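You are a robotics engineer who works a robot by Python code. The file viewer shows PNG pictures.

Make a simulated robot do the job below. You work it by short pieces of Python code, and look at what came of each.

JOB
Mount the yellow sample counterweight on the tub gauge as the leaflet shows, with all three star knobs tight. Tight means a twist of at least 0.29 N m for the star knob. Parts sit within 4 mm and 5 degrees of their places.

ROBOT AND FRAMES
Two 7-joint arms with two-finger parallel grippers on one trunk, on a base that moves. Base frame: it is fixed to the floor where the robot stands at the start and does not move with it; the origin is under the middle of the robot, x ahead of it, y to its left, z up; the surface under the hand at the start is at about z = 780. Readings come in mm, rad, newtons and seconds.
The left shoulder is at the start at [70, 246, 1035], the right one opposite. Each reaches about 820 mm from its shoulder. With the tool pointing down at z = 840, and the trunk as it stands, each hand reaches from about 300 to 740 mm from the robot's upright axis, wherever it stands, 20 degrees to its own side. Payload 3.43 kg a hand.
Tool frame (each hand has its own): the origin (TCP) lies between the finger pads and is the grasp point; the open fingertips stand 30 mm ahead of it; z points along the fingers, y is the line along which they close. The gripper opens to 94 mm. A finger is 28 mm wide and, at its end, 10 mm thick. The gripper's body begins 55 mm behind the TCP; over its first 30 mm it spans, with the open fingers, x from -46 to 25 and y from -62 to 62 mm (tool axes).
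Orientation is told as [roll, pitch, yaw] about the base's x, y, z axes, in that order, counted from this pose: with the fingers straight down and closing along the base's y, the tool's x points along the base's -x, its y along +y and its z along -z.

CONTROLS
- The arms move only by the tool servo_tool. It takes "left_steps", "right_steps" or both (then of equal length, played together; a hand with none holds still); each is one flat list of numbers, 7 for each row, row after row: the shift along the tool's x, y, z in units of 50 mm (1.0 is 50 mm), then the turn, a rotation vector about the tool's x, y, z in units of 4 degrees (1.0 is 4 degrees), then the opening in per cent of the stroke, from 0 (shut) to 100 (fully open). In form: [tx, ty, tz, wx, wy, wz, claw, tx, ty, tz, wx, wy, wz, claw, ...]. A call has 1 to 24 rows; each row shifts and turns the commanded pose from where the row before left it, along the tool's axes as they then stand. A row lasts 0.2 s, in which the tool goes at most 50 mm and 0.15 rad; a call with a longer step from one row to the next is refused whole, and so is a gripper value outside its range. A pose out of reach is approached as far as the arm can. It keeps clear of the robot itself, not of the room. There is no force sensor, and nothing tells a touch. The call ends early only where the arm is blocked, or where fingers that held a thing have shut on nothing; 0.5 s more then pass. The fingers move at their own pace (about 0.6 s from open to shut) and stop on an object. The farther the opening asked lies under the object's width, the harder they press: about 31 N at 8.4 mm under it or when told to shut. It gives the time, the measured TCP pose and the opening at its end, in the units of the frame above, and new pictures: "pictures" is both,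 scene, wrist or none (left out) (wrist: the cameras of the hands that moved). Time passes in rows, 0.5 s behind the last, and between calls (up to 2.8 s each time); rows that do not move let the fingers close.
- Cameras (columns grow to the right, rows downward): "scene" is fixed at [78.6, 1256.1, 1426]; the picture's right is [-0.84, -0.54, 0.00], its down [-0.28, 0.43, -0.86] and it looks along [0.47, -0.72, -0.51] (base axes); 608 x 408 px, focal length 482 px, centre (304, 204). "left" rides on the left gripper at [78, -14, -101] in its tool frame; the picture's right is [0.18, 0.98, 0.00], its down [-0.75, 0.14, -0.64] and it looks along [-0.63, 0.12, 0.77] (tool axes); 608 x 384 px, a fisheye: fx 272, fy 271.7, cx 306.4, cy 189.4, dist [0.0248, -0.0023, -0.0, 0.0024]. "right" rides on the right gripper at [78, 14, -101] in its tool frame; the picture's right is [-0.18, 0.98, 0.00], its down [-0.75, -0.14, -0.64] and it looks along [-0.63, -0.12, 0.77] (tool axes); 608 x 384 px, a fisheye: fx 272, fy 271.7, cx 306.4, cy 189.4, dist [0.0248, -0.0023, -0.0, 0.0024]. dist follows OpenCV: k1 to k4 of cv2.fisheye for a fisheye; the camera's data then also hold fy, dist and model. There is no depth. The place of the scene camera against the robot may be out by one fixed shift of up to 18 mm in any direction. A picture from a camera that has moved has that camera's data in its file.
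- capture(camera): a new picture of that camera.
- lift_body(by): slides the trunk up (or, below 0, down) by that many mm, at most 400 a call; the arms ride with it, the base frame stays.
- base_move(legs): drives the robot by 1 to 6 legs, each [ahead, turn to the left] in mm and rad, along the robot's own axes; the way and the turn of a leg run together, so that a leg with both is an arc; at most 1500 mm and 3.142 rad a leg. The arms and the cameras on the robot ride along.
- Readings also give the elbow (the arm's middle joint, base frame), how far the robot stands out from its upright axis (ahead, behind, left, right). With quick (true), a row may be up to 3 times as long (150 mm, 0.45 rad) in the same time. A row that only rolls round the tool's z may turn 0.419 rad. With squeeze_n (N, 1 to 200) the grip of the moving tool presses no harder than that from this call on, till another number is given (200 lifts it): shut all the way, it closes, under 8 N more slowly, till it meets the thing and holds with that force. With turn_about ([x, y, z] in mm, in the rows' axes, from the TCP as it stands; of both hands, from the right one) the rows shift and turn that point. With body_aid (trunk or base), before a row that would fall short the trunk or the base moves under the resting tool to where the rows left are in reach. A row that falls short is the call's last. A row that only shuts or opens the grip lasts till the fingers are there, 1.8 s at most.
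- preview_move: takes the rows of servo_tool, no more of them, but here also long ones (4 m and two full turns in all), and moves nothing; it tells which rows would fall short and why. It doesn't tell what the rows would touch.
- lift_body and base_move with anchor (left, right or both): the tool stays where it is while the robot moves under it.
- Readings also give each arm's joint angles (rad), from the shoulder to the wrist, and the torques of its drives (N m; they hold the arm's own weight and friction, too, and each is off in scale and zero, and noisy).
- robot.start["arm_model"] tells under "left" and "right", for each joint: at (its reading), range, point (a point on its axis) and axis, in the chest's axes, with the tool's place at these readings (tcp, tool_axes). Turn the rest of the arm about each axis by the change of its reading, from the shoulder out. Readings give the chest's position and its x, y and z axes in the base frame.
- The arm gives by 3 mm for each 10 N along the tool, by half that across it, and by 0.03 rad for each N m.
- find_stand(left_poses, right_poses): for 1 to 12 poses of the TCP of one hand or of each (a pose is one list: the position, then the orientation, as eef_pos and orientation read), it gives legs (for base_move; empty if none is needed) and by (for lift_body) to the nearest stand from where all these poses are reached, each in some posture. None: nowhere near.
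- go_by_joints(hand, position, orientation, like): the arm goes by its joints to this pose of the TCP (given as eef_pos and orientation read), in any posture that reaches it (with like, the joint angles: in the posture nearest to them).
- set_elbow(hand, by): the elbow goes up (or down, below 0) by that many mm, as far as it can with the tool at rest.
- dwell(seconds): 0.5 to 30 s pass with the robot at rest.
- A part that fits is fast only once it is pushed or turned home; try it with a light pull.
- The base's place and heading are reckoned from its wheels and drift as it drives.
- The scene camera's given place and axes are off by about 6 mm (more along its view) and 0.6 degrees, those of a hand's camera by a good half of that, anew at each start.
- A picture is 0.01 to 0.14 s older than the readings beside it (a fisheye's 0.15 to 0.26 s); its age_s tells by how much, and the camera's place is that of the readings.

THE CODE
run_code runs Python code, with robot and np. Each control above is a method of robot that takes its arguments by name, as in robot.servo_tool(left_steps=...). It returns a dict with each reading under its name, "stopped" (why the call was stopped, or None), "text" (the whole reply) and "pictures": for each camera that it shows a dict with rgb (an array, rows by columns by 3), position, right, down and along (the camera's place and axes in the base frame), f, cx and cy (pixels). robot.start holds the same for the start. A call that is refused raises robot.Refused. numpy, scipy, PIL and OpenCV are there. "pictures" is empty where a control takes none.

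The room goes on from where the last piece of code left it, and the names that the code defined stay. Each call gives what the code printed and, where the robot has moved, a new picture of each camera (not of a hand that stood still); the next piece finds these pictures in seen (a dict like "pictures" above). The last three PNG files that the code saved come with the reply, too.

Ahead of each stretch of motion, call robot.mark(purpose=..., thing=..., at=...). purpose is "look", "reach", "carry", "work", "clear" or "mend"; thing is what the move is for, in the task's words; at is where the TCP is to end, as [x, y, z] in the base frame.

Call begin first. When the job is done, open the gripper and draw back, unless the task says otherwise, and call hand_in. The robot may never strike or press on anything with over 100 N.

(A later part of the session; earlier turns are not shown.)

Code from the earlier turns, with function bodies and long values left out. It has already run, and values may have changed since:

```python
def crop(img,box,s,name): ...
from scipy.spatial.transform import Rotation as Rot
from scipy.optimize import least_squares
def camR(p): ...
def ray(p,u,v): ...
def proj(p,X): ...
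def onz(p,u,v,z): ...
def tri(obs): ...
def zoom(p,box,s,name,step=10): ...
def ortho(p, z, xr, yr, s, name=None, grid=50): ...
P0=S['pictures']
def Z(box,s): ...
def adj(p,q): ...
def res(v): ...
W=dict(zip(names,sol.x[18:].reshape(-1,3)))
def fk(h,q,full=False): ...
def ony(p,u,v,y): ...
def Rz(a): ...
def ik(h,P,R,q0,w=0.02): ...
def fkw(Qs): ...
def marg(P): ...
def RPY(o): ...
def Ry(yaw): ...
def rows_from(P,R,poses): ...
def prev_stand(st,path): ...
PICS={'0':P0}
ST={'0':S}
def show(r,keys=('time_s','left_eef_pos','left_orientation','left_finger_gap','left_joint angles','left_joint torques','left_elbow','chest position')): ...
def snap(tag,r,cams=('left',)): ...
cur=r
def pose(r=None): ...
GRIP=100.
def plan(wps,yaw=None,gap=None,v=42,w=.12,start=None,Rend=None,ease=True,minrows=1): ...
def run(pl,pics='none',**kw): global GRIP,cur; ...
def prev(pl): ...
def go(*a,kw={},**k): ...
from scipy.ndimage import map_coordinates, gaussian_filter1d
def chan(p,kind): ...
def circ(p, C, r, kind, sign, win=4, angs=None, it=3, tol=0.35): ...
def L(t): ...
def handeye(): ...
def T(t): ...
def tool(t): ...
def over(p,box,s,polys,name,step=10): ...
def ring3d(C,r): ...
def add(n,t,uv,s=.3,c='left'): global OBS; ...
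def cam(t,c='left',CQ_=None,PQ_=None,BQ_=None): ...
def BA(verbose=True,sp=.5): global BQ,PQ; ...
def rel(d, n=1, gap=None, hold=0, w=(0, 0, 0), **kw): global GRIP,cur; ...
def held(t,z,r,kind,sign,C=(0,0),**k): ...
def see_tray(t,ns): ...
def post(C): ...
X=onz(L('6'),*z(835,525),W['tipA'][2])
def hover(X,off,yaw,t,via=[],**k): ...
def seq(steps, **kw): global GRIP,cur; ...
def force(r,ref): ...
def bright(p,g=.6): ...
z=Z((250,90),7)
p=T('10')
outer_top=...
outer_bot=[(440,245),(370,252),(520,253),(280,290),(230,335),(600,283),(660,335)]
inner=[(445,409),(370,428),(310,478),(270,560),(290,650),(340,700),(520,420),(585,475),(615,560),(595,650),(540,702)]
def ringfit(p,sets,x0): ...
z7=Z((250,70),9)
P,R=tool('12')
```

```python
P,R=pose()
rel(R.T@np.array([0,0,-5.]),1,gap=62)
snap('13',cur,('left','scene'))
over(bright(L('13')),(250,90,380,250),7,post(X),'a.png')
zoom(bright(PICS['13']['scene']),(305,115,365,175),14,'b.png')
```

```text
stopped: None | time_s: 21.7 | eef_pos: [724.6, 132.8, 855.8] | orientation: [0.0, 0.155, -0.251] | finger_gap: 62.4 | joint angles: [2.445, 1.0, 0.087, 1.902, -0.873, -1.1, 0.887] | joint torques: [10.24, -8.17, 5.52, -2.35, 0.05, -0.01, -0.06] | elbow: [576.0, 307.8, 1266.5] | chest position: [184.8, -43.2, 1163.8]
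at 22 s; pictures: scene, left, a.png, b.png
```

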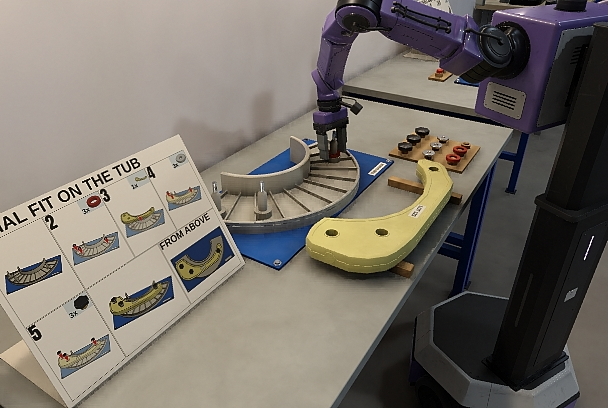

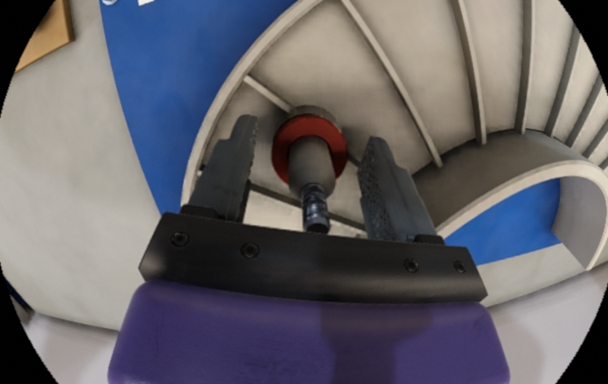

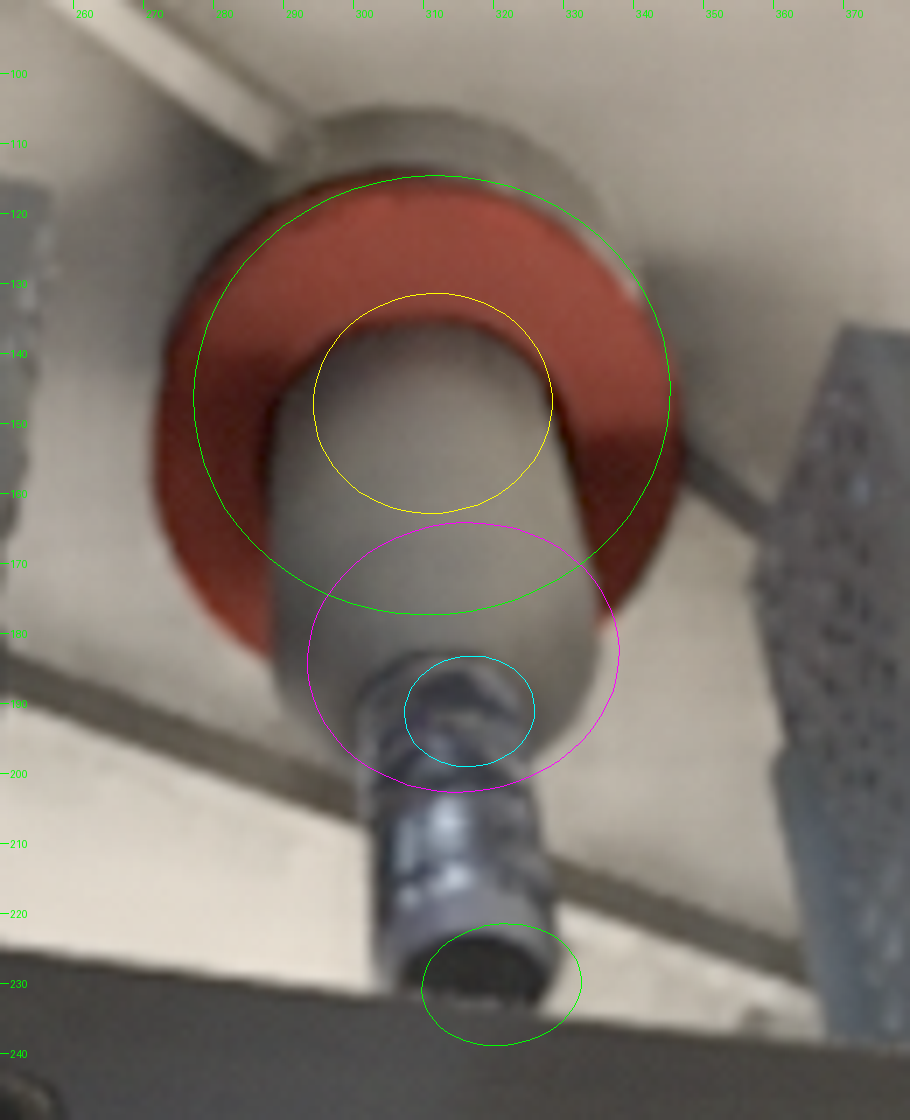

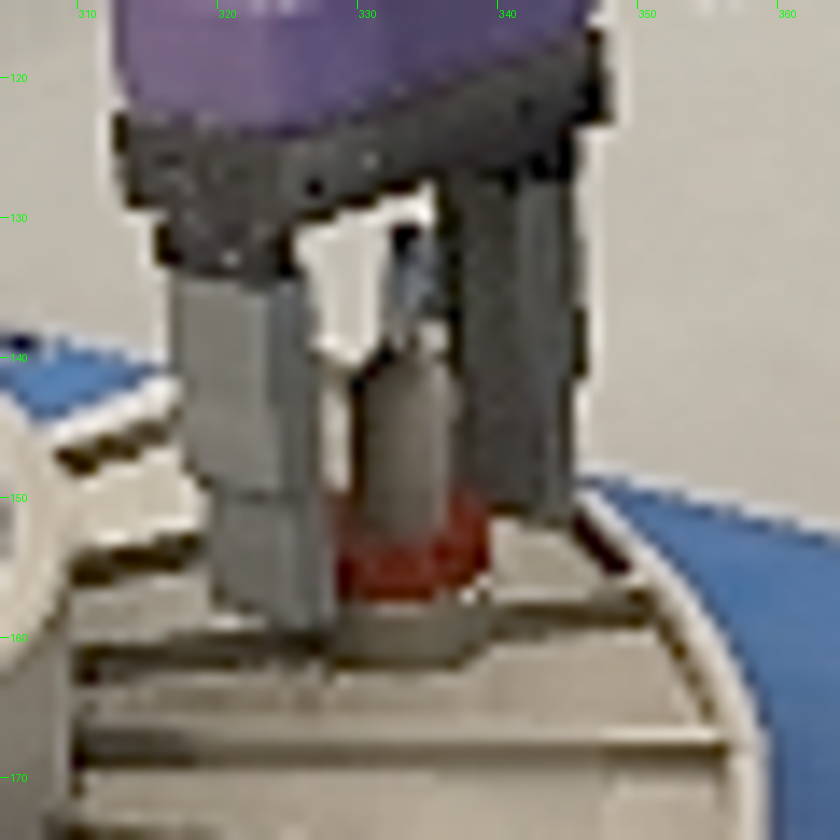

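```python
z=Z((250,90),7); add('tipA','10',z(447,940),.6); add('tipA','11',z(455,866),.6); add('tipA','12',z(464,928),.6)
def avgpose(t):
    P1,R1=pose(ST[t]); P2,R2=tool(t); return (P1+P2)/2,Rot.from_matrix([R1,R2]).mean().as_matrix()
CMD=list(avgpose('13')); CMDS={}
def sv(rows,**kw):
    global cur
    rows=[float(x) for x in rows]
    cur=robot.servo_tool(left_steps=rows,**kw); a=np.array(kw.get('turn_about',[0,0,0]),float)
    P,R=CMD; P=P+R@a
    for r in np.reshape(rows,(-1,7)):
        P=P+R@r[:3]*50; R=R@Rot.from_rotvec(r[3:6]*np.radians(4)).as_matrix()
    CMD[:]=[P-R@a,R]
    if cur['stopped'] or 'short' in cur['text']:
        print(cur['text']); CMD[:]=pose(cur); raise Exception('stopped')
    return cur
def run(pl,**kw):
    global GRIP
    (P,R),ps=pl; rows=rows_from(P,R,ps)
    for i in range(0,len(ps),24): sv(rows[7*i:7*(i+24)],**kw)
    GRIP=ps[-1][2]; show(cur); return cur
def go(*a,kw={},**k):
    k.setdefault('start',tuple(CMD)); pl=plan(*a,**k); t=prev(pl)
    if 'every row is in reach' not in t: raise Exception(t)
    return run(pl,**kw)
def seq(steps,**kw):
    global GRIP
    rows=[]
    for s in steps:
        if len(s)>4 and s[4] is not None: GRIP=min(100,s[4]/.94)
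        rows+=[s[0]/50,s[1]/50,s[2]/50,0,0,(s[3] if len(s)>3 else 0)/np.radians(4),GRIP]
    sv(rows,**kw); show(cur); return cur
def snap(tag,r,cams=('left',),gain=.2):
    PICS[tag]={c:robot.capture(camera=c)['pictures'][c] for c in cams}; ST[tag]=r
    P,R=avgpose(tag); w=Rot.from_matrix(R@CMD[1].T).as_rotvec()
    print('cmd',CMD[0],'read-cmd',pose(r)[0]-CMD[0],'cam-cmd',tool(tag)[0]-CMD[0],'mrad',w*1e3)
    CMD[0]=CMD[0]+gain*(P-CMD[0]); CMD[1]=Rot.from_rotvec(gain*w).as_matrix()@CMD[1]; CMDS[tag]=tuple(CMD)
robot.mark(purpose='clear',thing='red ring on the right post',at=[722,133,935])
go([(722,133,935)],yaw=-.25,v=42)
robot.mark(purpose='reach',thing='second red ring',at=[435,-152.6,828.5])
C=W['ring2']
go([(650,-50,935),(500,-145,890),(C[0]+6,C[1],864),(C[0],C[1],852)],yaw=-.9,gap=62)
snap('14',cur)
see_tray('14',['ring2','ring1','wash1'])
def locate(t,n,r,kind,sign,zw=None,**k):
    P,R=avgpose(t); P=(2*P+CMDS[t][0])/3; g=R.T@(W[n]-P)
    c=circ(T(t),g,r,kind,sign,win=3,it=4,**k); print(n,'in tool',c['C'],'expected',g,'r',round(c['r'],2),round(c['rms'],2),c['n']); return c
c=locate('14','ring2',11.6,'R',-1)
```

```text
stopped: None | time_s: 22.9 | eef_pos: [722.1, 132.5, 932.2] | orientation: [0.001, -0.001, -0.251] | finger_gap: 62.4 | joint angles: [2.897, 1.007, -0.141, 2.091, -0.929, -1.134, 0.969] | joint torques: [9.01, -10.23, 5.71, -2.53, 0.12, -0.07, 0.05] | elbow: [527.0, 338.6, 1305.4] | chest position: [185.6, -41.9, 1164.4]
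stopped: None | time_s: 26.1 | eef_pos: [435.0, -152.7, 850.3] | orientation: [0.002, 0.004, -0.903] | finger_gap: 62.4 | joint angles: [2.234, -0.119, 0.785, 2.218, -1.169, -0.637, 1.642] | joint torques: [9.93, 3.72, 3.26, -1.72, 0.03, 0.04, 0.03] | elbow: [541.5, -10.9, 1322.2] | chest position: [184.1, -42.8, 1164.0]
cmd [ 435.05 -152.6   852.  ] read-cmd [-0.05 -0.1  -1.7 ] cam-cmd [-1.53 -0.63 -1.14] mrad [ 4.21  1.35 -2.74]
14 ring2 [ 434.07 -152.85  807.02] 11.43 0.2 72
14 ring1 [433.07 -82.57 807.02] 11.26 0.1 72
14 wash1 [507.81 -81.67 803.92] 18.24 0.1 72
ring2 in tool [-0.29  0.63 43.94] expected [-0.33  0.55 43.94] r 11.44 0.2 72
at 26 s; pictures: scene, left
```

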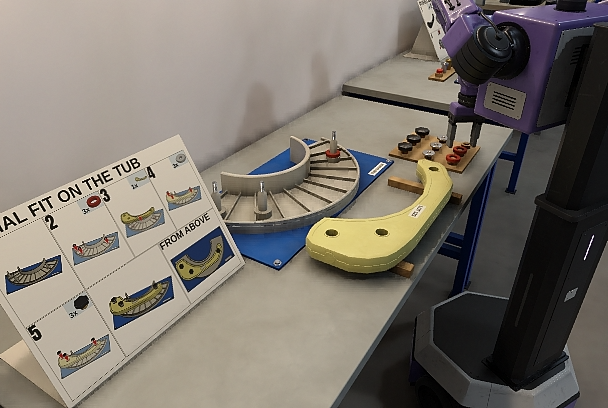

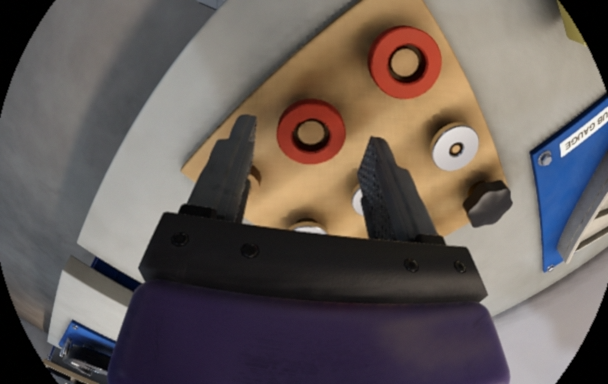

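```python
seq([(-.3,.4,12),(0,0,11),(0,0,0,0,0)],squeeze_n=200)
snap('15',cur); see_tray('15',['ring1','wash1'])
BA(sp=.9)
robot.mark(purpose='carry',thing='second red ring onto the far left post',at=[796,549,850])
P=CMD[0]
go([P+[0,0,20],P+[35,0,45],(660,-20,935),(745,200,960),(785,480,950)],yaw=.15,v=48)
snap('16',cur,('left','scene'))
over(L('16'),(230,0,520,230),5,post(W['tipC'])+post(W['tipB']),'a.png')
```

```text
stopped: None | time_s: 27.7 | eef_pos: [435.3, -152.3, 827.2] | orientation: [0.002, 0.004, -0.903] | finger_gap: 40.1 | joint angles: [2.196, -0.185, 0.733, 2.189, -1.251, -0.569, 1.686] | joint torques: [9.82, 4.44, 3.26, -1.75, 0.13, -0.03, 0.01] | elbow: [537.8, -24.7, 1310.1] | chest position: [183.9, -42.9, 1164.0]
cmd [ 435.39 -152.64  828.72] read-cmd [-0.09  0.34 -1.52] cam-cmd [-0.38  0.85 -0.88] mrad [ 3.11  0.65 -2.24]
15 ring1 [434.92 -82.74 807.02] 11.36 0.09 72
15 wash1 [510.56 -81.5  803.92] 18.45 0.1 72
cost 57.2 n 197 left [-1.83  0.07 -1.34 -0.13  0.31  0.03] base [ 2.52  1.71 -0.36]
baseA [720.34 133.35 820.33] | baseB [707.58 488.51 820.36] | hA [437.63  88.32 838.18] | hB [424.52 443.46 838.19] | hC [512.2  504.65 838.21] | knob1 [582.65 -74.85 810.58] | knob2 [ 584.51 -149.73  810.58] | knob3 [ 584.76 -225.85  810.57] | ring1 [433.75 -82.21 806.95] | ring2 [ 434.94 -152.6   806.96] | ring3 [ 436.5  -223.11  806.98] | scr1 [599.89   3.67 786.22] | scr2 [588.23 596.81 786.23] | shA [720.34 133.32 869.03] | tc1 [393.41 -48.09 785.16] | tc2 [ 397.68 -257.87  785.22] | tc3 [621.77 -43.8  785.18] | tipA [720.38 133.38 895.78] | tipB [707.57 488.51 895.79] | tipC [795.44 549.47 895.74] | wall [863.   451.32 860.4 ] | wash1 [508.91 -80.99 803.78] | wash2 [ 510.11 -151.26  803.76] | wash3 [ 511.29 -221.55  803.73] | wc [556.17 458.1  838.06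] | 
  big ('tipA', '1', 'left') [-0.49  1.84]
stopped: None | time_s: 32.2 | eef_pos: [782.3, 481.0, 947.9] | orientation: [0.006, -0.006, 0.152] | finger_gap: 40.1 | joint angles: [2.697, 0.867, -0.869, 1.258, 0.148, -1.098, -0.136] | joint torques: [6.89, -15.37, 0.3, -6.71, -0.04, 0.07, 0.03] | elbow: [541.4, 315.7, 1306.6] | chest position: [185.3, -43.4, 1165.4]
cmd [785. 480. 950.] read-cmd [-2.7  1.  -2.1] cam-cmd [-4.43 -0.53 -2.  ] mrad [ 6.98 -3.45  2.39]
at 32 s; pictures: scene, left, a.png
```

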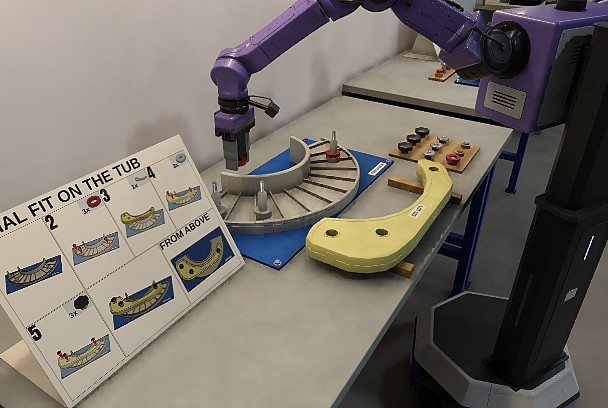

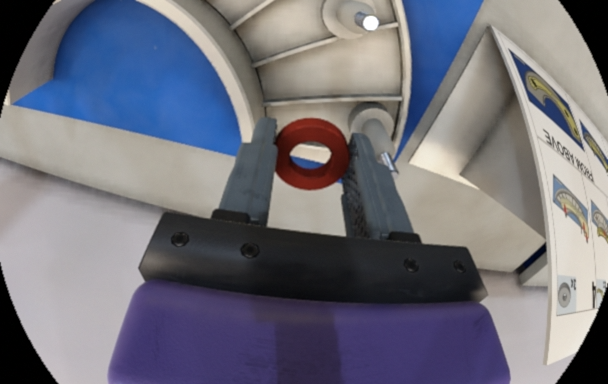

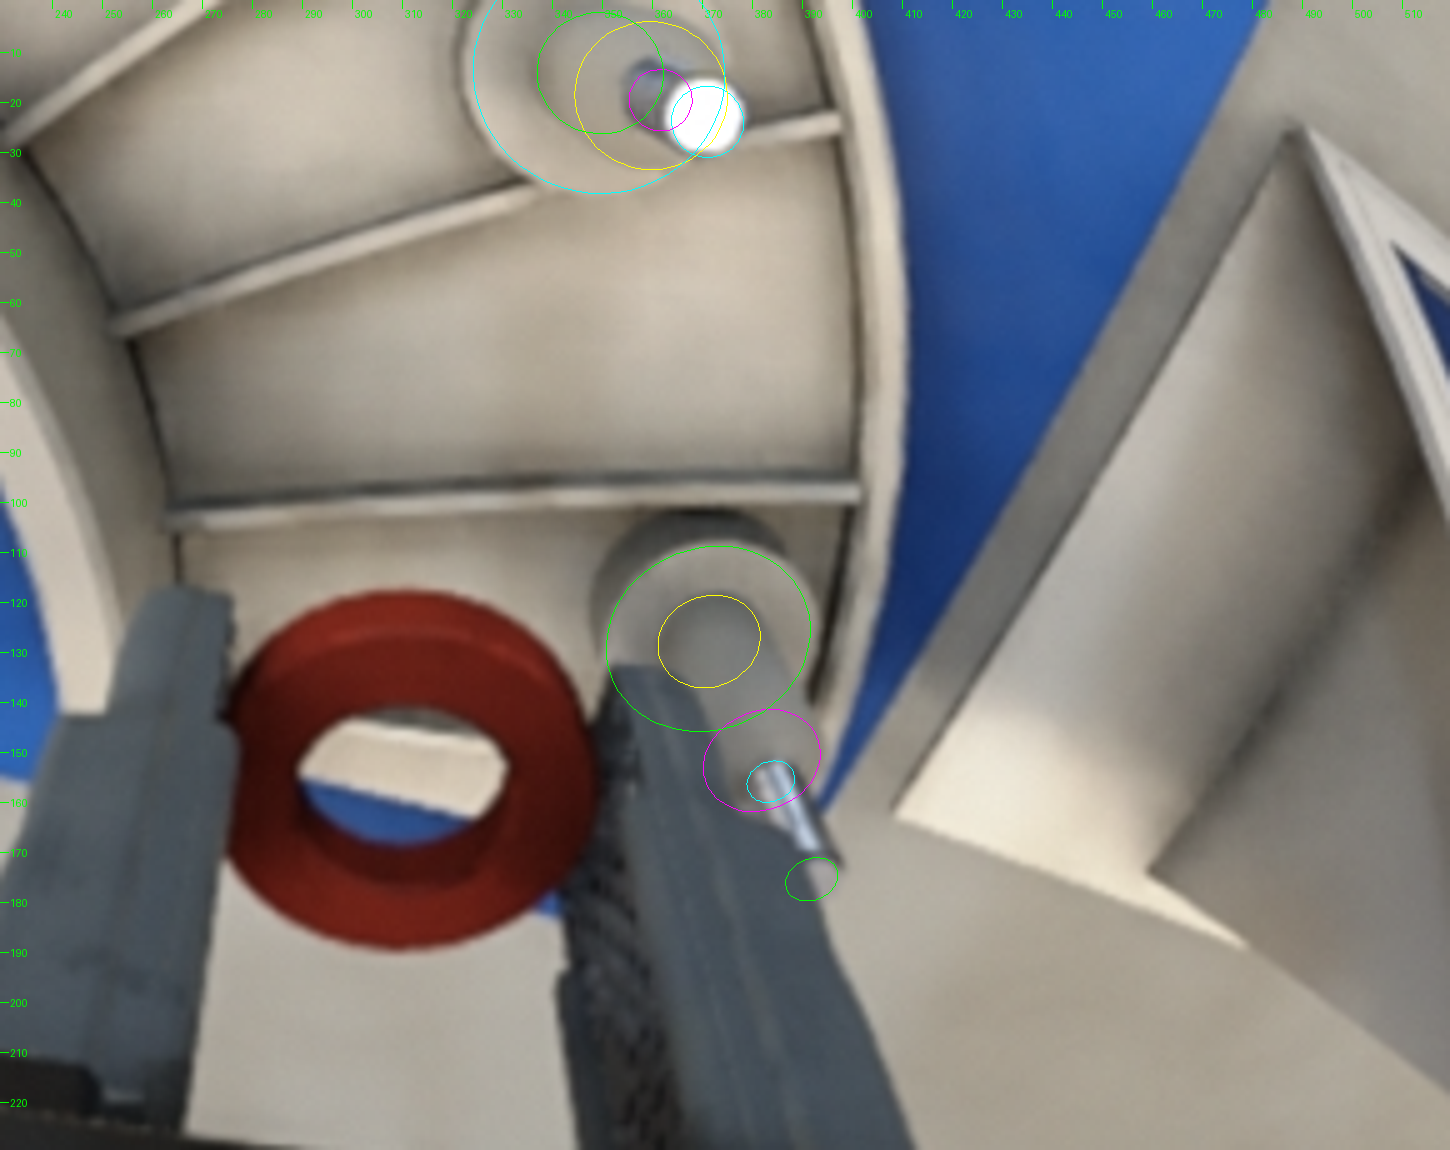

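```python
z=Z((230,0),5)
c=circ(L('16'),W['tipB'],4.1,'gray',1,win=1.8,tol=.2); add('tipB','16',c['uv'],.3); print(c['r'])
add('tipC','16',z(815,875),.7)
W['baseC']=W['tipC']-[0,0,75.4]; add('baseC','16',z(711,638),.6)
def toolof(t):
    p=cam(t); pt=T(t); R=camR(p)@camR(pt).T; return p['position']-R@pt['position'],R
def edges(p,C,r,angs,I,sign,win=2.5):
    A=np.radians(angs); rr=np.arange(r-win,r+win,.05); D=np.stack([np.cos(A),np.sin(A),0*A],-1)
    uv=proj(p,np.array(C)+D[:,None]*rr[None,:,None]); val=map_coordinates(I,[uv[...,1],uv[...,0]],order=3,mode='nearest')
    g=-sign*gaussian_filter1d(val,5,axis=1,order=1); return np.array(C)+D*rr[g.argmax(1)][:,None]
def heldring(t,zt,th=8,C=(0,0)):
    p=T(t); I=chan(p,'G'); C=np.array(C,float); near=np.arange(-45,46,3.); far=near+180
    for k in range(3):
        E=[edges(p,[*C,zt],21,far,I,-1),edges(p,[*C,zt+th],21,near,I,-1),edges(p,[*C,zt],11.7,near,I,1),edges(p,[*C,zt+th],11.7,far,I,1)]
        s=least_squares(lambda v:np.concatenate([np.hypot(e[:,0]-v[0],e[:,1]-v[1])-v[2+i//2] for i,e in enumerate(E)]),[*C,21,11.7],loss='cauchy',f_scale=.15); C=s.x[:2]
    print('held ring',s.x,'z',round(zt,2),np.median(abs(s.fun)).round(2)); return np.r_[C,zt]
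for tg,t,n in (('5','7','ring3'),('15','16','ring2')):
    P,R=toolof(tg); g=R.T@(W[n]-P); print(g); H=heldring(t,g[2])
P,R=toolof('8'); print('postA at 8',R.T@(W['tipA']-P),R.T@(W['tipA']-[0,0,32]-P))
BA(sp=.9,verbose=False); print(W['tipB'],W['tipC'])
print('leaflet top',tri([(cam('0','scene'),178.7,134),(cam('16'),545,372)]),tri([(cam('0','scene'),244.5,262.5),(cam('16'),*z(1298,122))]))
def togo(t,Xw,off,yaw):
    # commanded pose that brings tool point off to world point Xw, tool upright, given picture t
    P,R=toolof(t); Rt=Ry(yaw); return CMD[0]+(np.array(Xw)-Rt@np.array(off,float)-P),Rt@R.T@CMD[1]
Pt,Rt=togo('16',W['tipC'],(H[0],H[1],36),.15); print(Pt)
go([Pt+[-2,-18,9],Pt],Rend=Rt,v=30)
snap('17',cur)
over(bright(L('17')),(250,0,380,200),6,post(W['tipC'])+post(W['tipB']),'a.png')
P,R=avgpose('17'); print(R.T@(W['tipC']-P))
```

```text
4.1971764749246425
[ 0.17  0.47 20.25]
held ring [ 0.99  0.34 21.08 11.6 ] z 20.25 0.1
[-1.51 -0.4  20.  ]
held ring [-1.81  0.32 21.   11.54] z 20.0 0.07
postA at 8 [ 0.57 -1.4   9.92] [ 0.61 -1.46 41.92]
cost 57.7 n 203 left [-1.83  0.07 -1.32 -0.13  0.31  0.02] base [ 2.46  1.5  -0.35]
  big ('tipA', '1', 'left') [-0.49  1.86]
[707.24 488.07 895.89] [794.82 549.56 895.85]
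leaflet top (array([ 796.05,  633.84, 1043.93]), [array([-0.4, -1.5]), array([ 0.3, -4.9])]) (array([646.25, 632.24, 782.66]), [array([0.4, 0.1]), array([0.1, 0.8])])
[796.64 549.38 933.38]
stopped: None | time_s: 33.5 | eef_pos: [795.1, 551.3, 934.1] | orientation: [-0.005, 0.0, 0.154] | finger_gap: 40.1 | joint angles: [2.499, 1.126, -0.684, 0.799, 0.183, -1.346, -0.145] | joint torques: [6.03, -15.61, 0.66, -7.37, -0.1, 0.1, -0.1] | elbow: [552.4, 350.9, 1235.5] | chest position: [184.8, -42.6, 1164.5]
cmd [796.64 549.38 933.38] read-cmd [-1.54  1.92  0.72] cam-cmd [-2.22  0.76  0.35] mrad [-0.12 -1.84  5.91]
[ 0.11 -0.93 38.08]
at 34 s; pictures: scene, left, a.png
```

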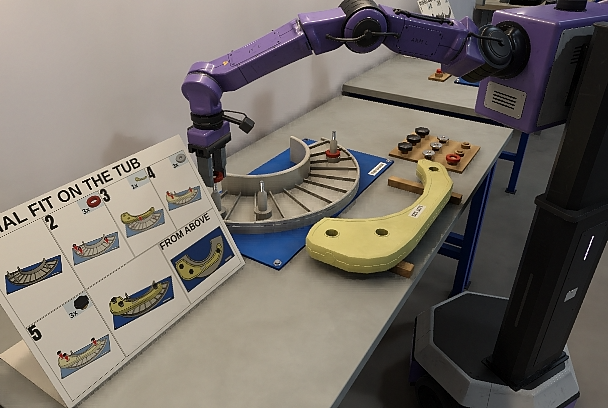

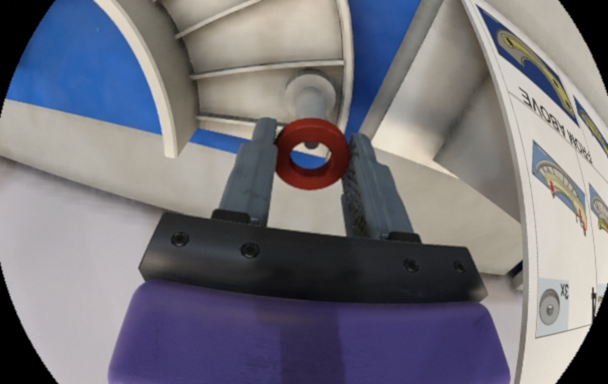

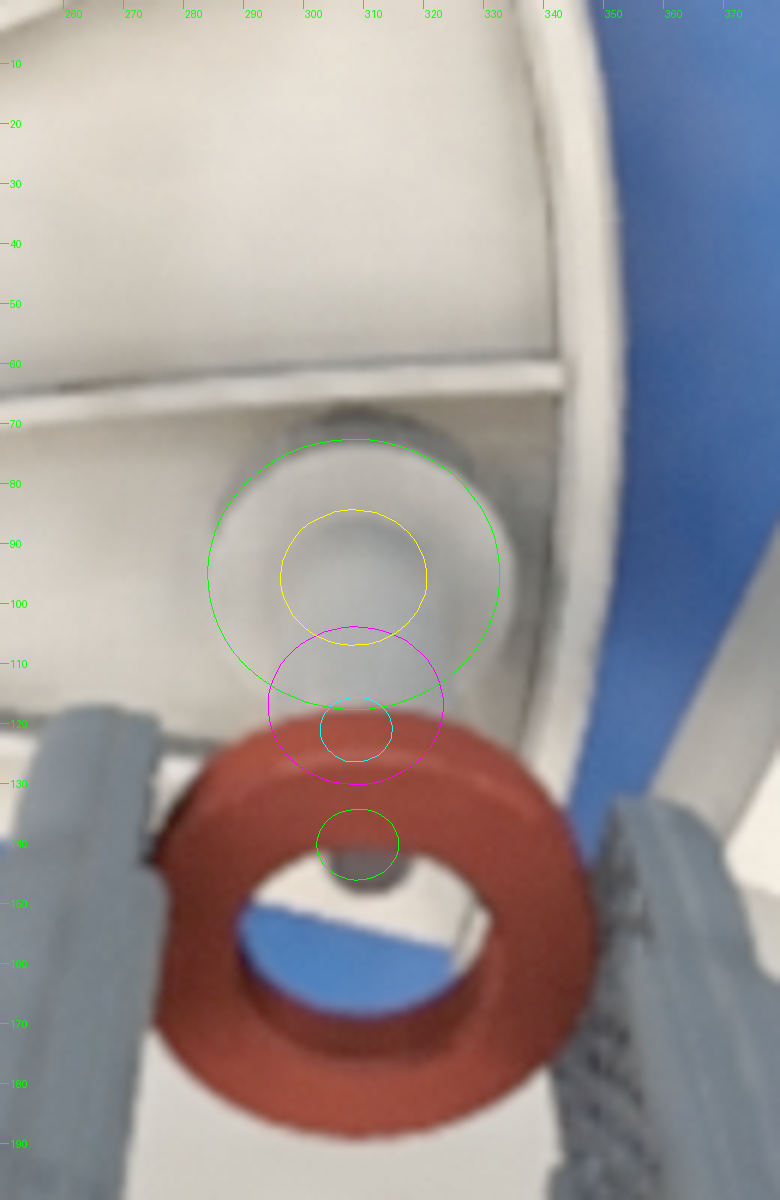

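```python
z=Z((250,0),6); add('tipC','17',z(369,857),.4); add('baseC','17',z(364,585),.6)
def tipin(t,uv,zw):
    P,R=avgpose(t); p=T(t); d=ray(p,*uv); o=p['position']; s=(zw-(P+R@o)[2])/(R@d)[2]; return o+s*d,R.T@[0,0,-1]
q,dn=tipin('17',z(369,857),895.85); print(q,dn)
d=np.r_[(q+dn*(24-q[2]))[:2]-H[:2],0]+dn*31; print(d)
seq([(d[0],d[1],17),(0,0,14)])
snap('18',cur)
def post(C): C=np.array(C); return [ring3d(C,4),ring3d(C-[0,0,26],5),ring3d(C-[0,0,32],11),ring3d(C-[0,0,75.4],11),ring3d(C-[0,0,75.4],21)]
over(bright(L('18')),(250,70,380,210),8,post(W['tipC']),'a.png')
P,R=tool('18'); print(R.T@(W['tipC']-P))
```

```text
[-1.55  0.99 38.06] [-0.    0.01  1.  ]
[ 0.26  0.76 31.  ]
stopped: None | time_s: 34.6 | eef_pos: [793.7, 553.0, 903.0] | orientation: [-0.006, -0.002, 0.152] | finger_gap: 40.1 | joint angles: [2.377, 1.176, -0.572, 0.761, 0.162, -1.304, -0.162] | joint torques: [6.12, -13.75, 0.88, -7.48, 0.01, -0.04, 0.02] | elbow: [558.3, 352.9, 1216.2] | chest position: [184.7, -42.8, 1164.5]
cmd [795.87 550.19 902.49] read-cmd [-2.17  2.81  0.51] cam-cmd [-2.68  1.05 -0.98] mrad [-0.14 -1.59  2.6 ]
[-1.37 -1.87  5.67]
at 35 s; pictures: scene, left, a.png
```

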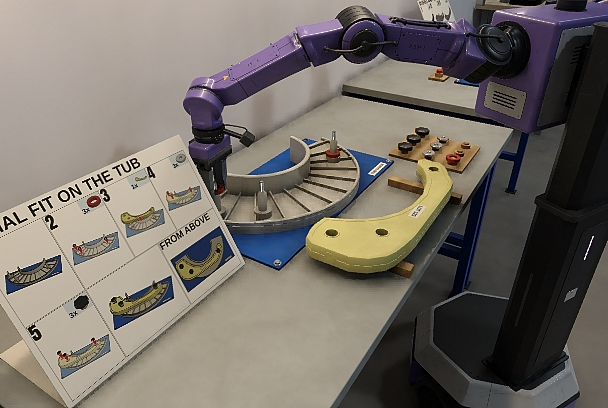

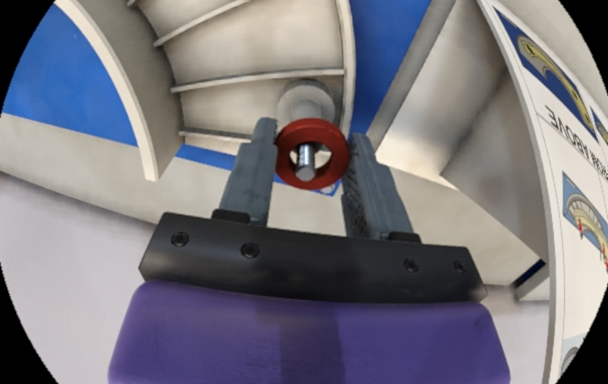

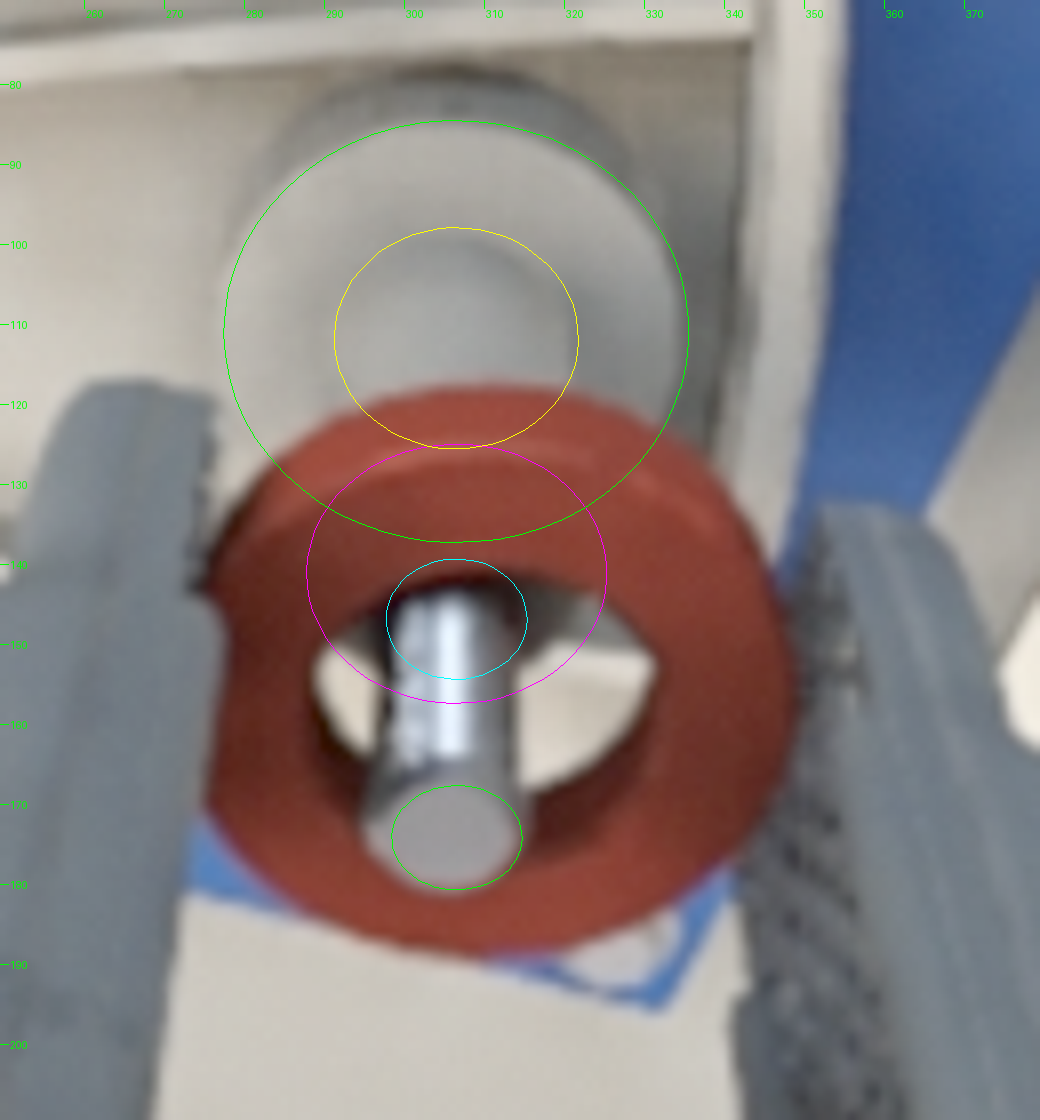

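```python
z=Z((250,70),8); add('tipC','18',z(449,838),.4); add('baseC','18',z(449,340),.6)
q,dn=tipin('18',z(449,838),895.85); d=(q+dn*(32-q[2]))[:2]-H[:2]; print(q,d)
seq([(d[0],d[1],5)])
snap('19',cur)
over(bright(L('19')),(250,70,380,210),8,post(W['tipC']),'a.png')
P,R=tool('19'); print(R.T@(W['tipC']-P))
```

```text
[-1.96 -2.25  6.42] [-0.15 -2.42]
stopped: None | time_s: 35.2 | eef_pos: [794.8, 549.7, 898.2] | orientation: [-0.004, 0.001, 0.155] | finger_gap: 40.1 | joint angles: [2.36, 1.178, -0.559, 0.764, 0.159, -1.293, -0.162] | joint torques: [6.11, -13.75, 1.13, -6.9, 0.0, 0.07, -0.08] | elbow: [557.5, 351.5, 1215.9] | chest position: [185.0, -42.6, 1164.5]
cmd [795.9  548.17 897.45] read-cmd [-1.1   1.53  0.75] cam-cmd [-1.64  0.96  0.53] mrad [-0.04  0.26  4.55]
[-0.62  0.35  2.14]
at 35 s; pictures: scene, left, a.png
```

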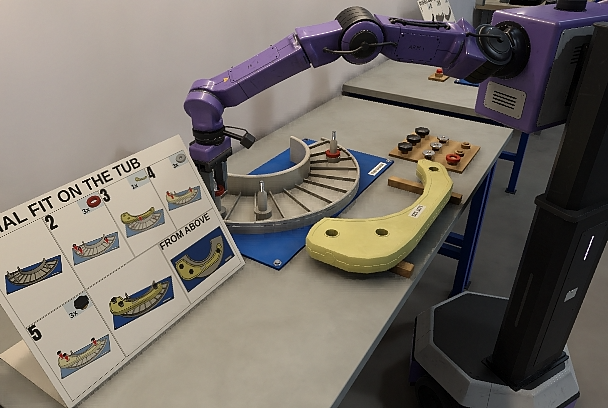

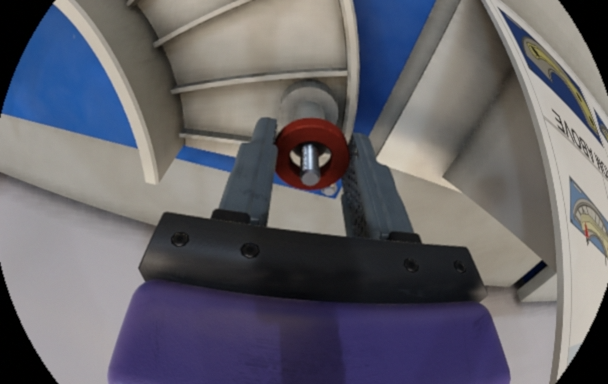

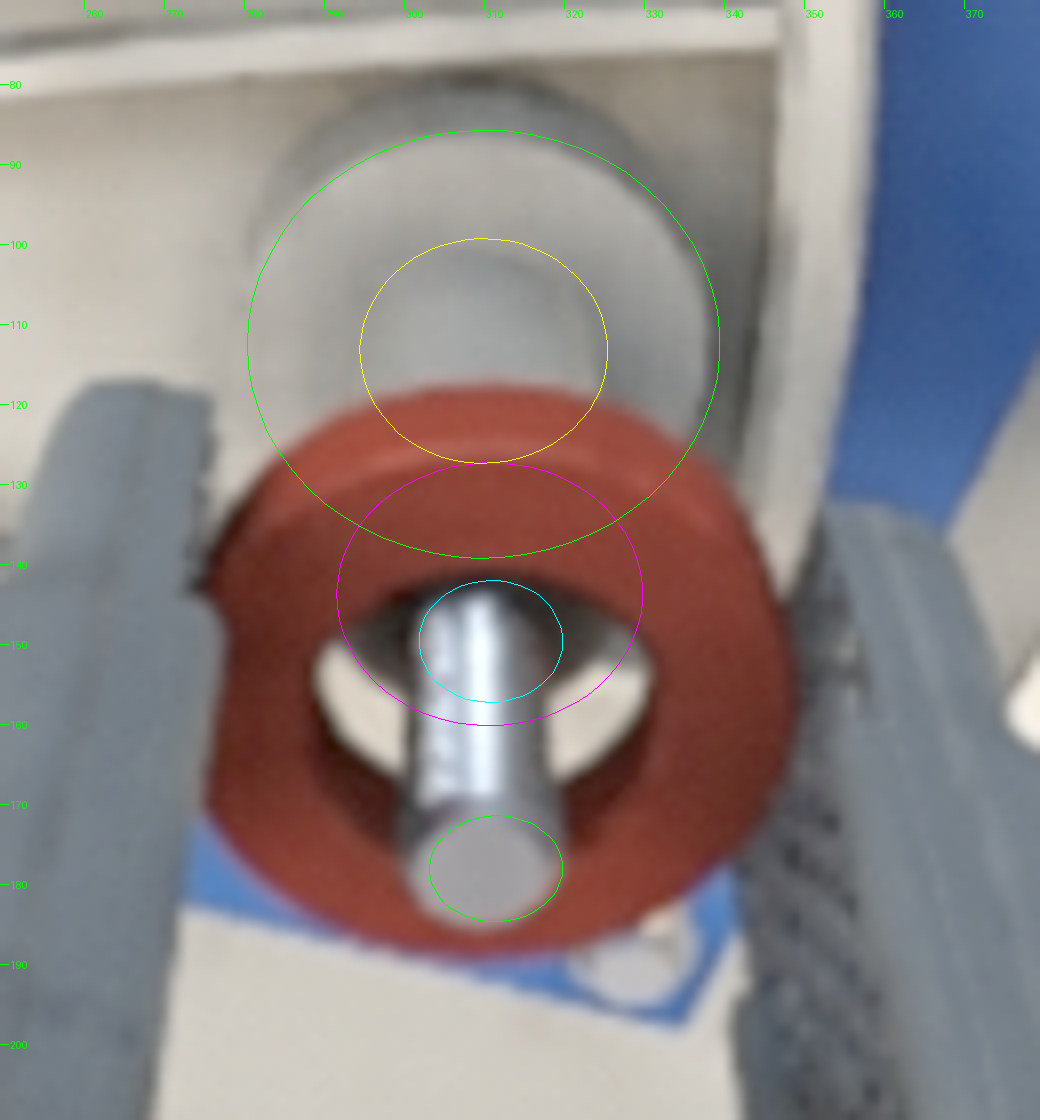

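```python
add('tipC','19',z(483,871),.4)
q,dn=tipin('19',z(483,871),895.85); d=(q+dn*(32-q[2]))[:2]-H[:2]; print(q,d)
seq([(d[0]*.7,d[1],5),(0,0,4),(0,0,4)])
snap('20',cur); heldring('20',20.,C=H[:2]); print(force(cur,ST['19']))
over(bright(L('20')),(250,80,380,220),8,post(W['tipC']),'a.png')
P,R=tool('20'); print(R.T@(W['tipC']-P))
```

```text
[-0.95 -0.38  2.24] [ 0.81 -0.53]
stopped: None | time_s: 36.3 | eef_pos: [795.3, 550.5, 885.0] | orientation: [-0.004, 0.0, 0.155] | finger_gap: 40.1 | joint angles: [2.304, 1.196, -0.508, 0.752, 0.152, -1.274, -0.169] | joint torques: [6.28, -12.69, 0.83, -7.67, 0.01, 0.09, -0.04] | elbow: [559.0, 352.8, 1208.5] | chest position: [185.0, -42.6, 1164.5]
cmd [795.14 547.73 884.59] read-cmd [0.16 2.77 0.41] cam-cmd [-1.12  0.6   2.74] mrad [ 0.53 -1.05  3.65]
held ring [-1.77  0.38 20.97 11.09] z 20.0 0.09
[ 0.45 -6.42  0.38  1.34  0.29  0.03]
[-0.98  1.03 -8.53]
at 36 s; pictures: scene, left, a.png
```

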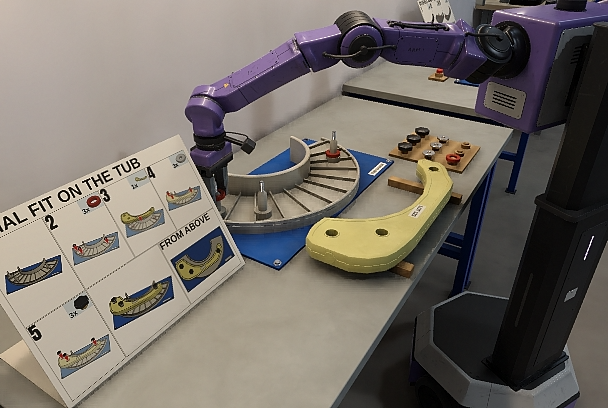

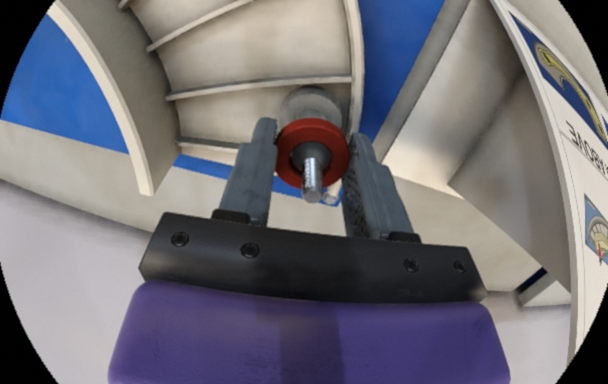

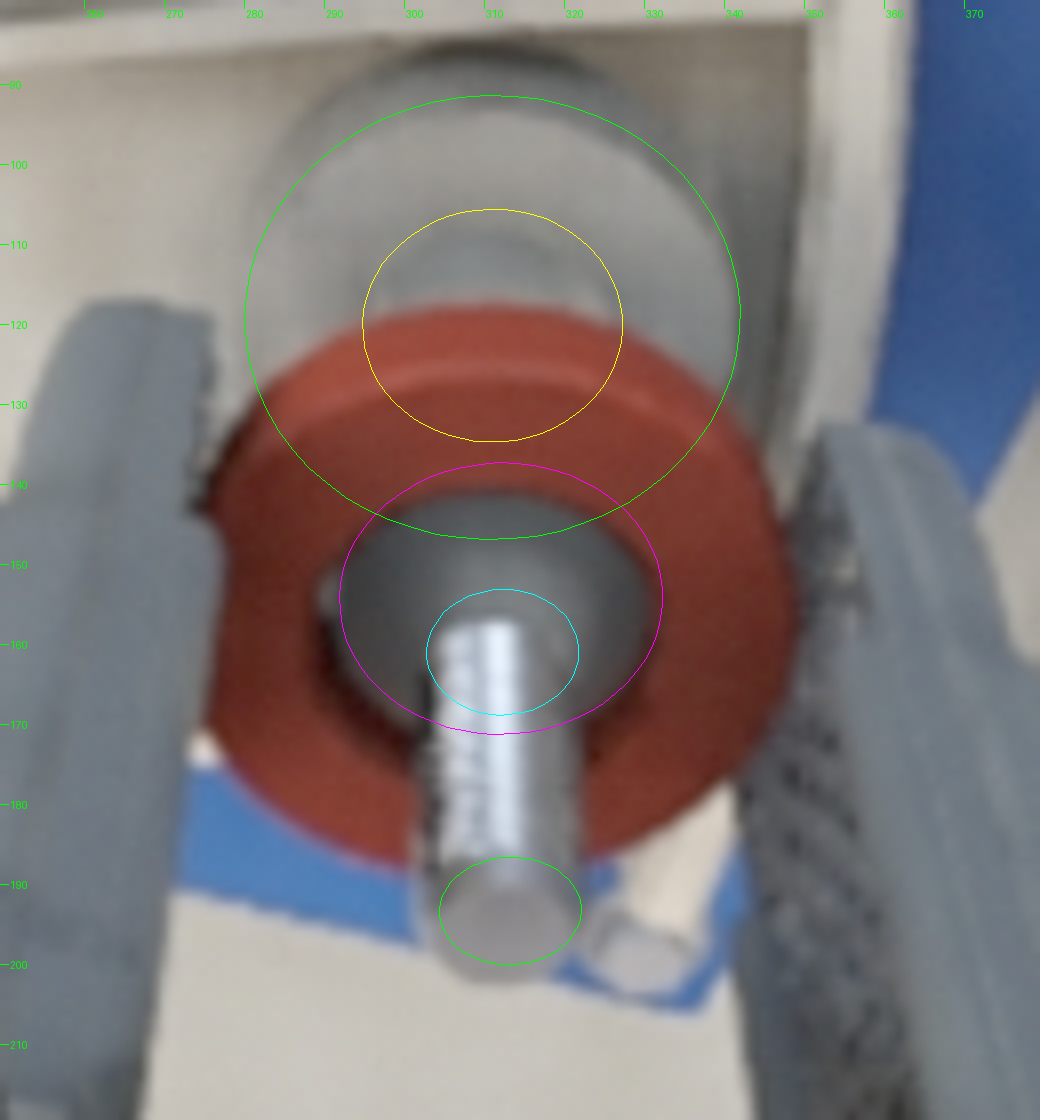

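```python
z=Z((250,80),8); add('tipC','20',z(502,925),.6)
seq([(0,.3,8),(0,.2,9)])
snap('21',cur); F=force(cur,ST['20']); print(F)
if F[2]<10:
    seq([(0,.1,10),(0,0,7),(0,0,0,0,60)])
    snap('22',cur,('left','scene')); print(force(cur,ST['20']))
    over(bright(L('22')),(250,90,380,250),7,post(W['tipC']),'a.png')
```

```text
stopped: None | time_s: 37.2 | eef_pos: [795.1, 550.0, 870.3] | orientation: [-0.005, -0.002, 0.153] | finger_gap: 40.1 | joint angles: [2.217, 1.215, -0.431, 0.731, 0.147, -1.251, -0.18] | joint torques: [6.05, -10.74, 0.45, -6.03, 0.05, -0.3, -0.09] | elbow: [559.5, 351.1, 1197.0] | chest position: [185.0, -42.5, 1164.5]
cmd [794.96 548.47 867.9 ] read-cmd [0.14 1.53 2.4 ] cam-cmd [-0.76  0.3   0.8 ] mrad [ 0.79 -2.81  1.82]
[ 7.82 11.53 -1.94 -1.59  1.58  0.11]
stopped: None | time_s: 38.3 | eef_pos: [793.7, 548.5, 851.9] | orientation: [-0.005, -0.002, 0.153] | finger_gap: 60.4 | joint angles: [2.115, 1.23, -0.346, 0.716, 0.145, -1.222, -0.194] | joint torques: [6.22, -9.75, 0.84, -7.13, 0.04, -0.04, 0.01] | elbow: [560.5, 351.5, 1189.0] | chest position: [184.9, -42.5, 1164.5]
cmd [794.89 548.65 851.22] read-cmd [-1.19 -0.15  0.68] cam-cmd [-2.38 -1.31 -1.  ] mrad [ 1.19 -2.23  1.27]
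[ 3.65 -2.65  1.92  1.09  1.29  0.16]
at 38 s; pictures: scene, left, a.png
```

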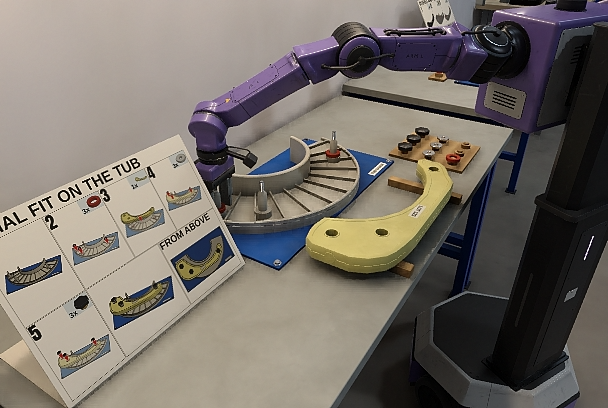

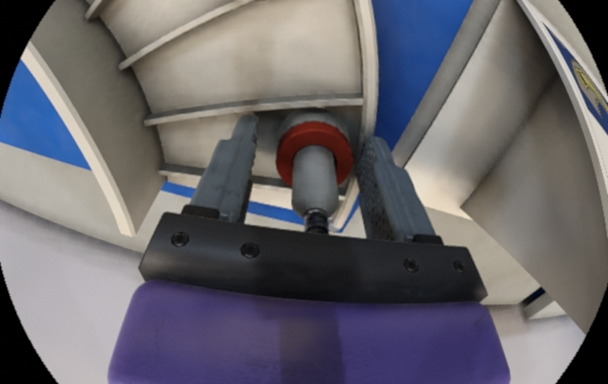

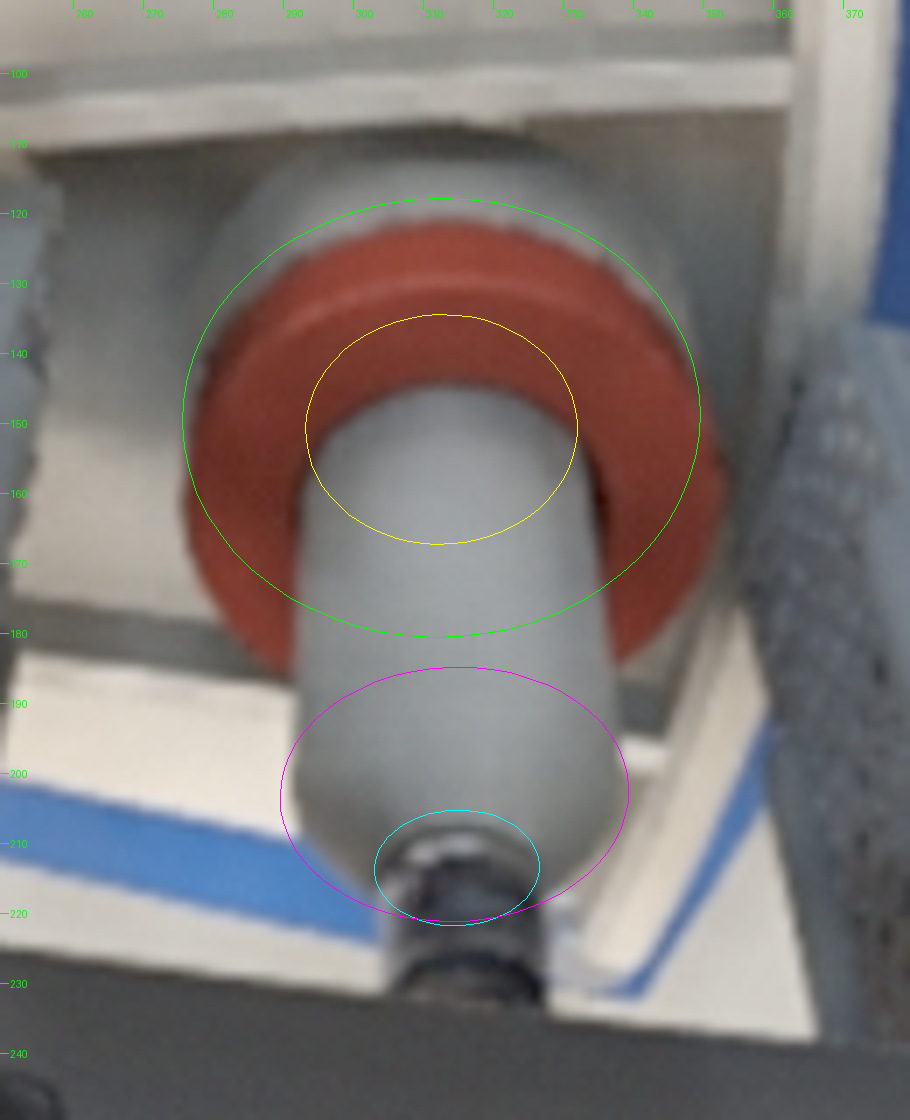

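```python
robot.mark(purpose='clear',thing='red ring on the far left post',at=[794,547,938])
go([CMD[0]+[0,0,87]],v=45)
robot.mark(purpose='reach',thing='third red ring',at=[434,-82.2,828])
C=W['ring1']
go([(785,500,950),(745,200,955),(660,-20,930),(520,-82,868),(C[0],C[1],849)],yaw=-.9,gap=62,v=48)
snap('23',cur)
c=locate('23','ring1',11.6,'R',-1); add('ring1','23',c['uv'])
```

```text
stopped: None | time_s: 39.5 | eef_pos: [795.3, 548.6, 939.5] | orientation: [-0.008, -0.001, 0.15] | finger_gap: 60.4 | joint angles: [2.532, 1.112, -0.707, 0.819, 0.178, -1.347, -0.141] | joint torques: [6.6, -15.68, 0.8, -7.46, 0.04, -0.12, 0.05] | elbow: [552.9, 348.7, 1243.6] | chest position: [185.1, -42.3, 1164.5]
Traceback (most recent call last):
  File "code33", line 6, in <module>
    go([(785,500,950),(745,200,955),(660,-20,930),(520,-82,868),(C[0],C[1],849)],yaw=-.9,gap=62,v=48)
    ~~^^^^^^^^^^^^^^^^^^^^^^^^^^^^^^^^^^^^^^^^^^^^^^^^^^^^^^^^^^^^^^^^^^^^^^^^^^^^^^^^^^^^^^^^^^^^^^^
  File "code26", line 24, in go
    if 'every row is in reach' not in t: raise Exception(t)
                                         ^^^^^^^^^^^^^^^^^^
Exception: left hand would fall short: row 18 (row 18: the arm would meet the robot's body; short by 47.0 mm and 0.052 rad; another posture of the arm reaches the last pose; with body_aid the robot looks for a place from which the rows are in reach)
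at 40 s; pictures: scene, left
```

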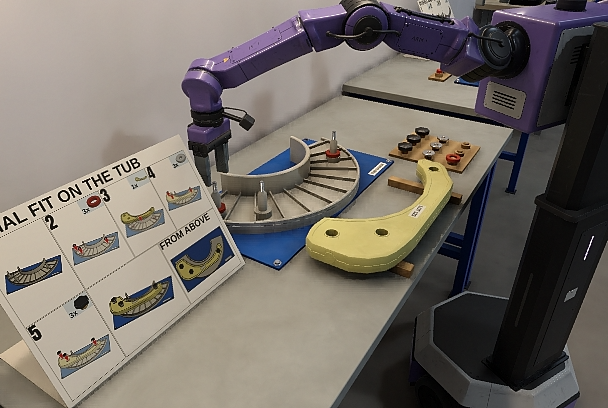

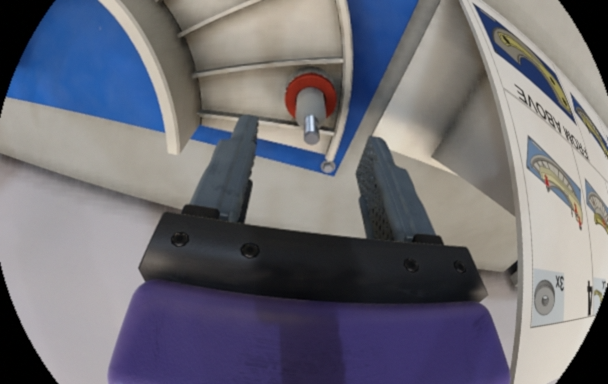

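```python
snap('22b',cur)
def prev_abs(path,dz=0):
    ps=[(np.array(p[:3],float)-[0,0,dz],Ry(p[3]),GRIP) for p in path]
    return robot.preview_move(left_steps=rows_from(*CMD,ps))['text']
for dz in (0,80):
  for yw in (-.9,-1.3):
    path=[(760,450,1000,0),(745,200,960,-.3),(660,-20,930,-.6),(520,-82,868,yw),(434,-82,849,yw),(434,-82,827,yw),(434,-82,846,yw),(520,-82,868,yw),(660,-20,930,-.6),(730,200,960,-.3),(707,488,935,.15),(707,488,850,.15),(707,488,940,.15),(520,400,920,1),(420,340,880,1.57),(394,335,874,1.57),(394,335,828,1.57),(394,335,850,1.57),(500,360,930,1.57),(677,380,945,1.57),(677,380,858,1.57)]
    print(dz,yw,prev_abs(path,dz))
```

```text
cmd [794.53 548.51 938.19] read-cmd [0.77 0.09 1.31] cam-cmd [-0.6  -0.07  0.22] mrad [-1.79  0.17 -1.66]
0 -0.9 left hand would fall short: row 5, 15, 16, 17, 18, 19 (row 5: the arm would meet the robot's body; short by 76.0 mm and 0.0 rad; another posture of the arm reaches the last pose; with body_aid the robot looks for a place from which the rows are in reach)
0 -1.3 left hand would fall short: row 5, 15, 16, 17, 18, 19 (row 5: the arm would meet the robot's body; short by 66.0 mm and 0.0 rad; another posture of the arm reaches the last pose; with body_aid the robot looks for a place from which the rows are in reach)
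80 -0.9 left hand would fall short: row 4 (row 4: the arm would meet the robot's body; short by 23.0 mm and 0.035 rad; another posture of the arm reaches the last pose; with body_aid the robot looks for a place from which the rows are in reach)
80 -1.3 left hand would fall short: row 4 (row 4: the arm would meet the robot's body; short by 22.0 mm and 0.087 rad; another posture of the arm reaches the last pose; with body_aid the robot looks for a place from which the rows are in reach)
at 40 s; pictures: scene
```

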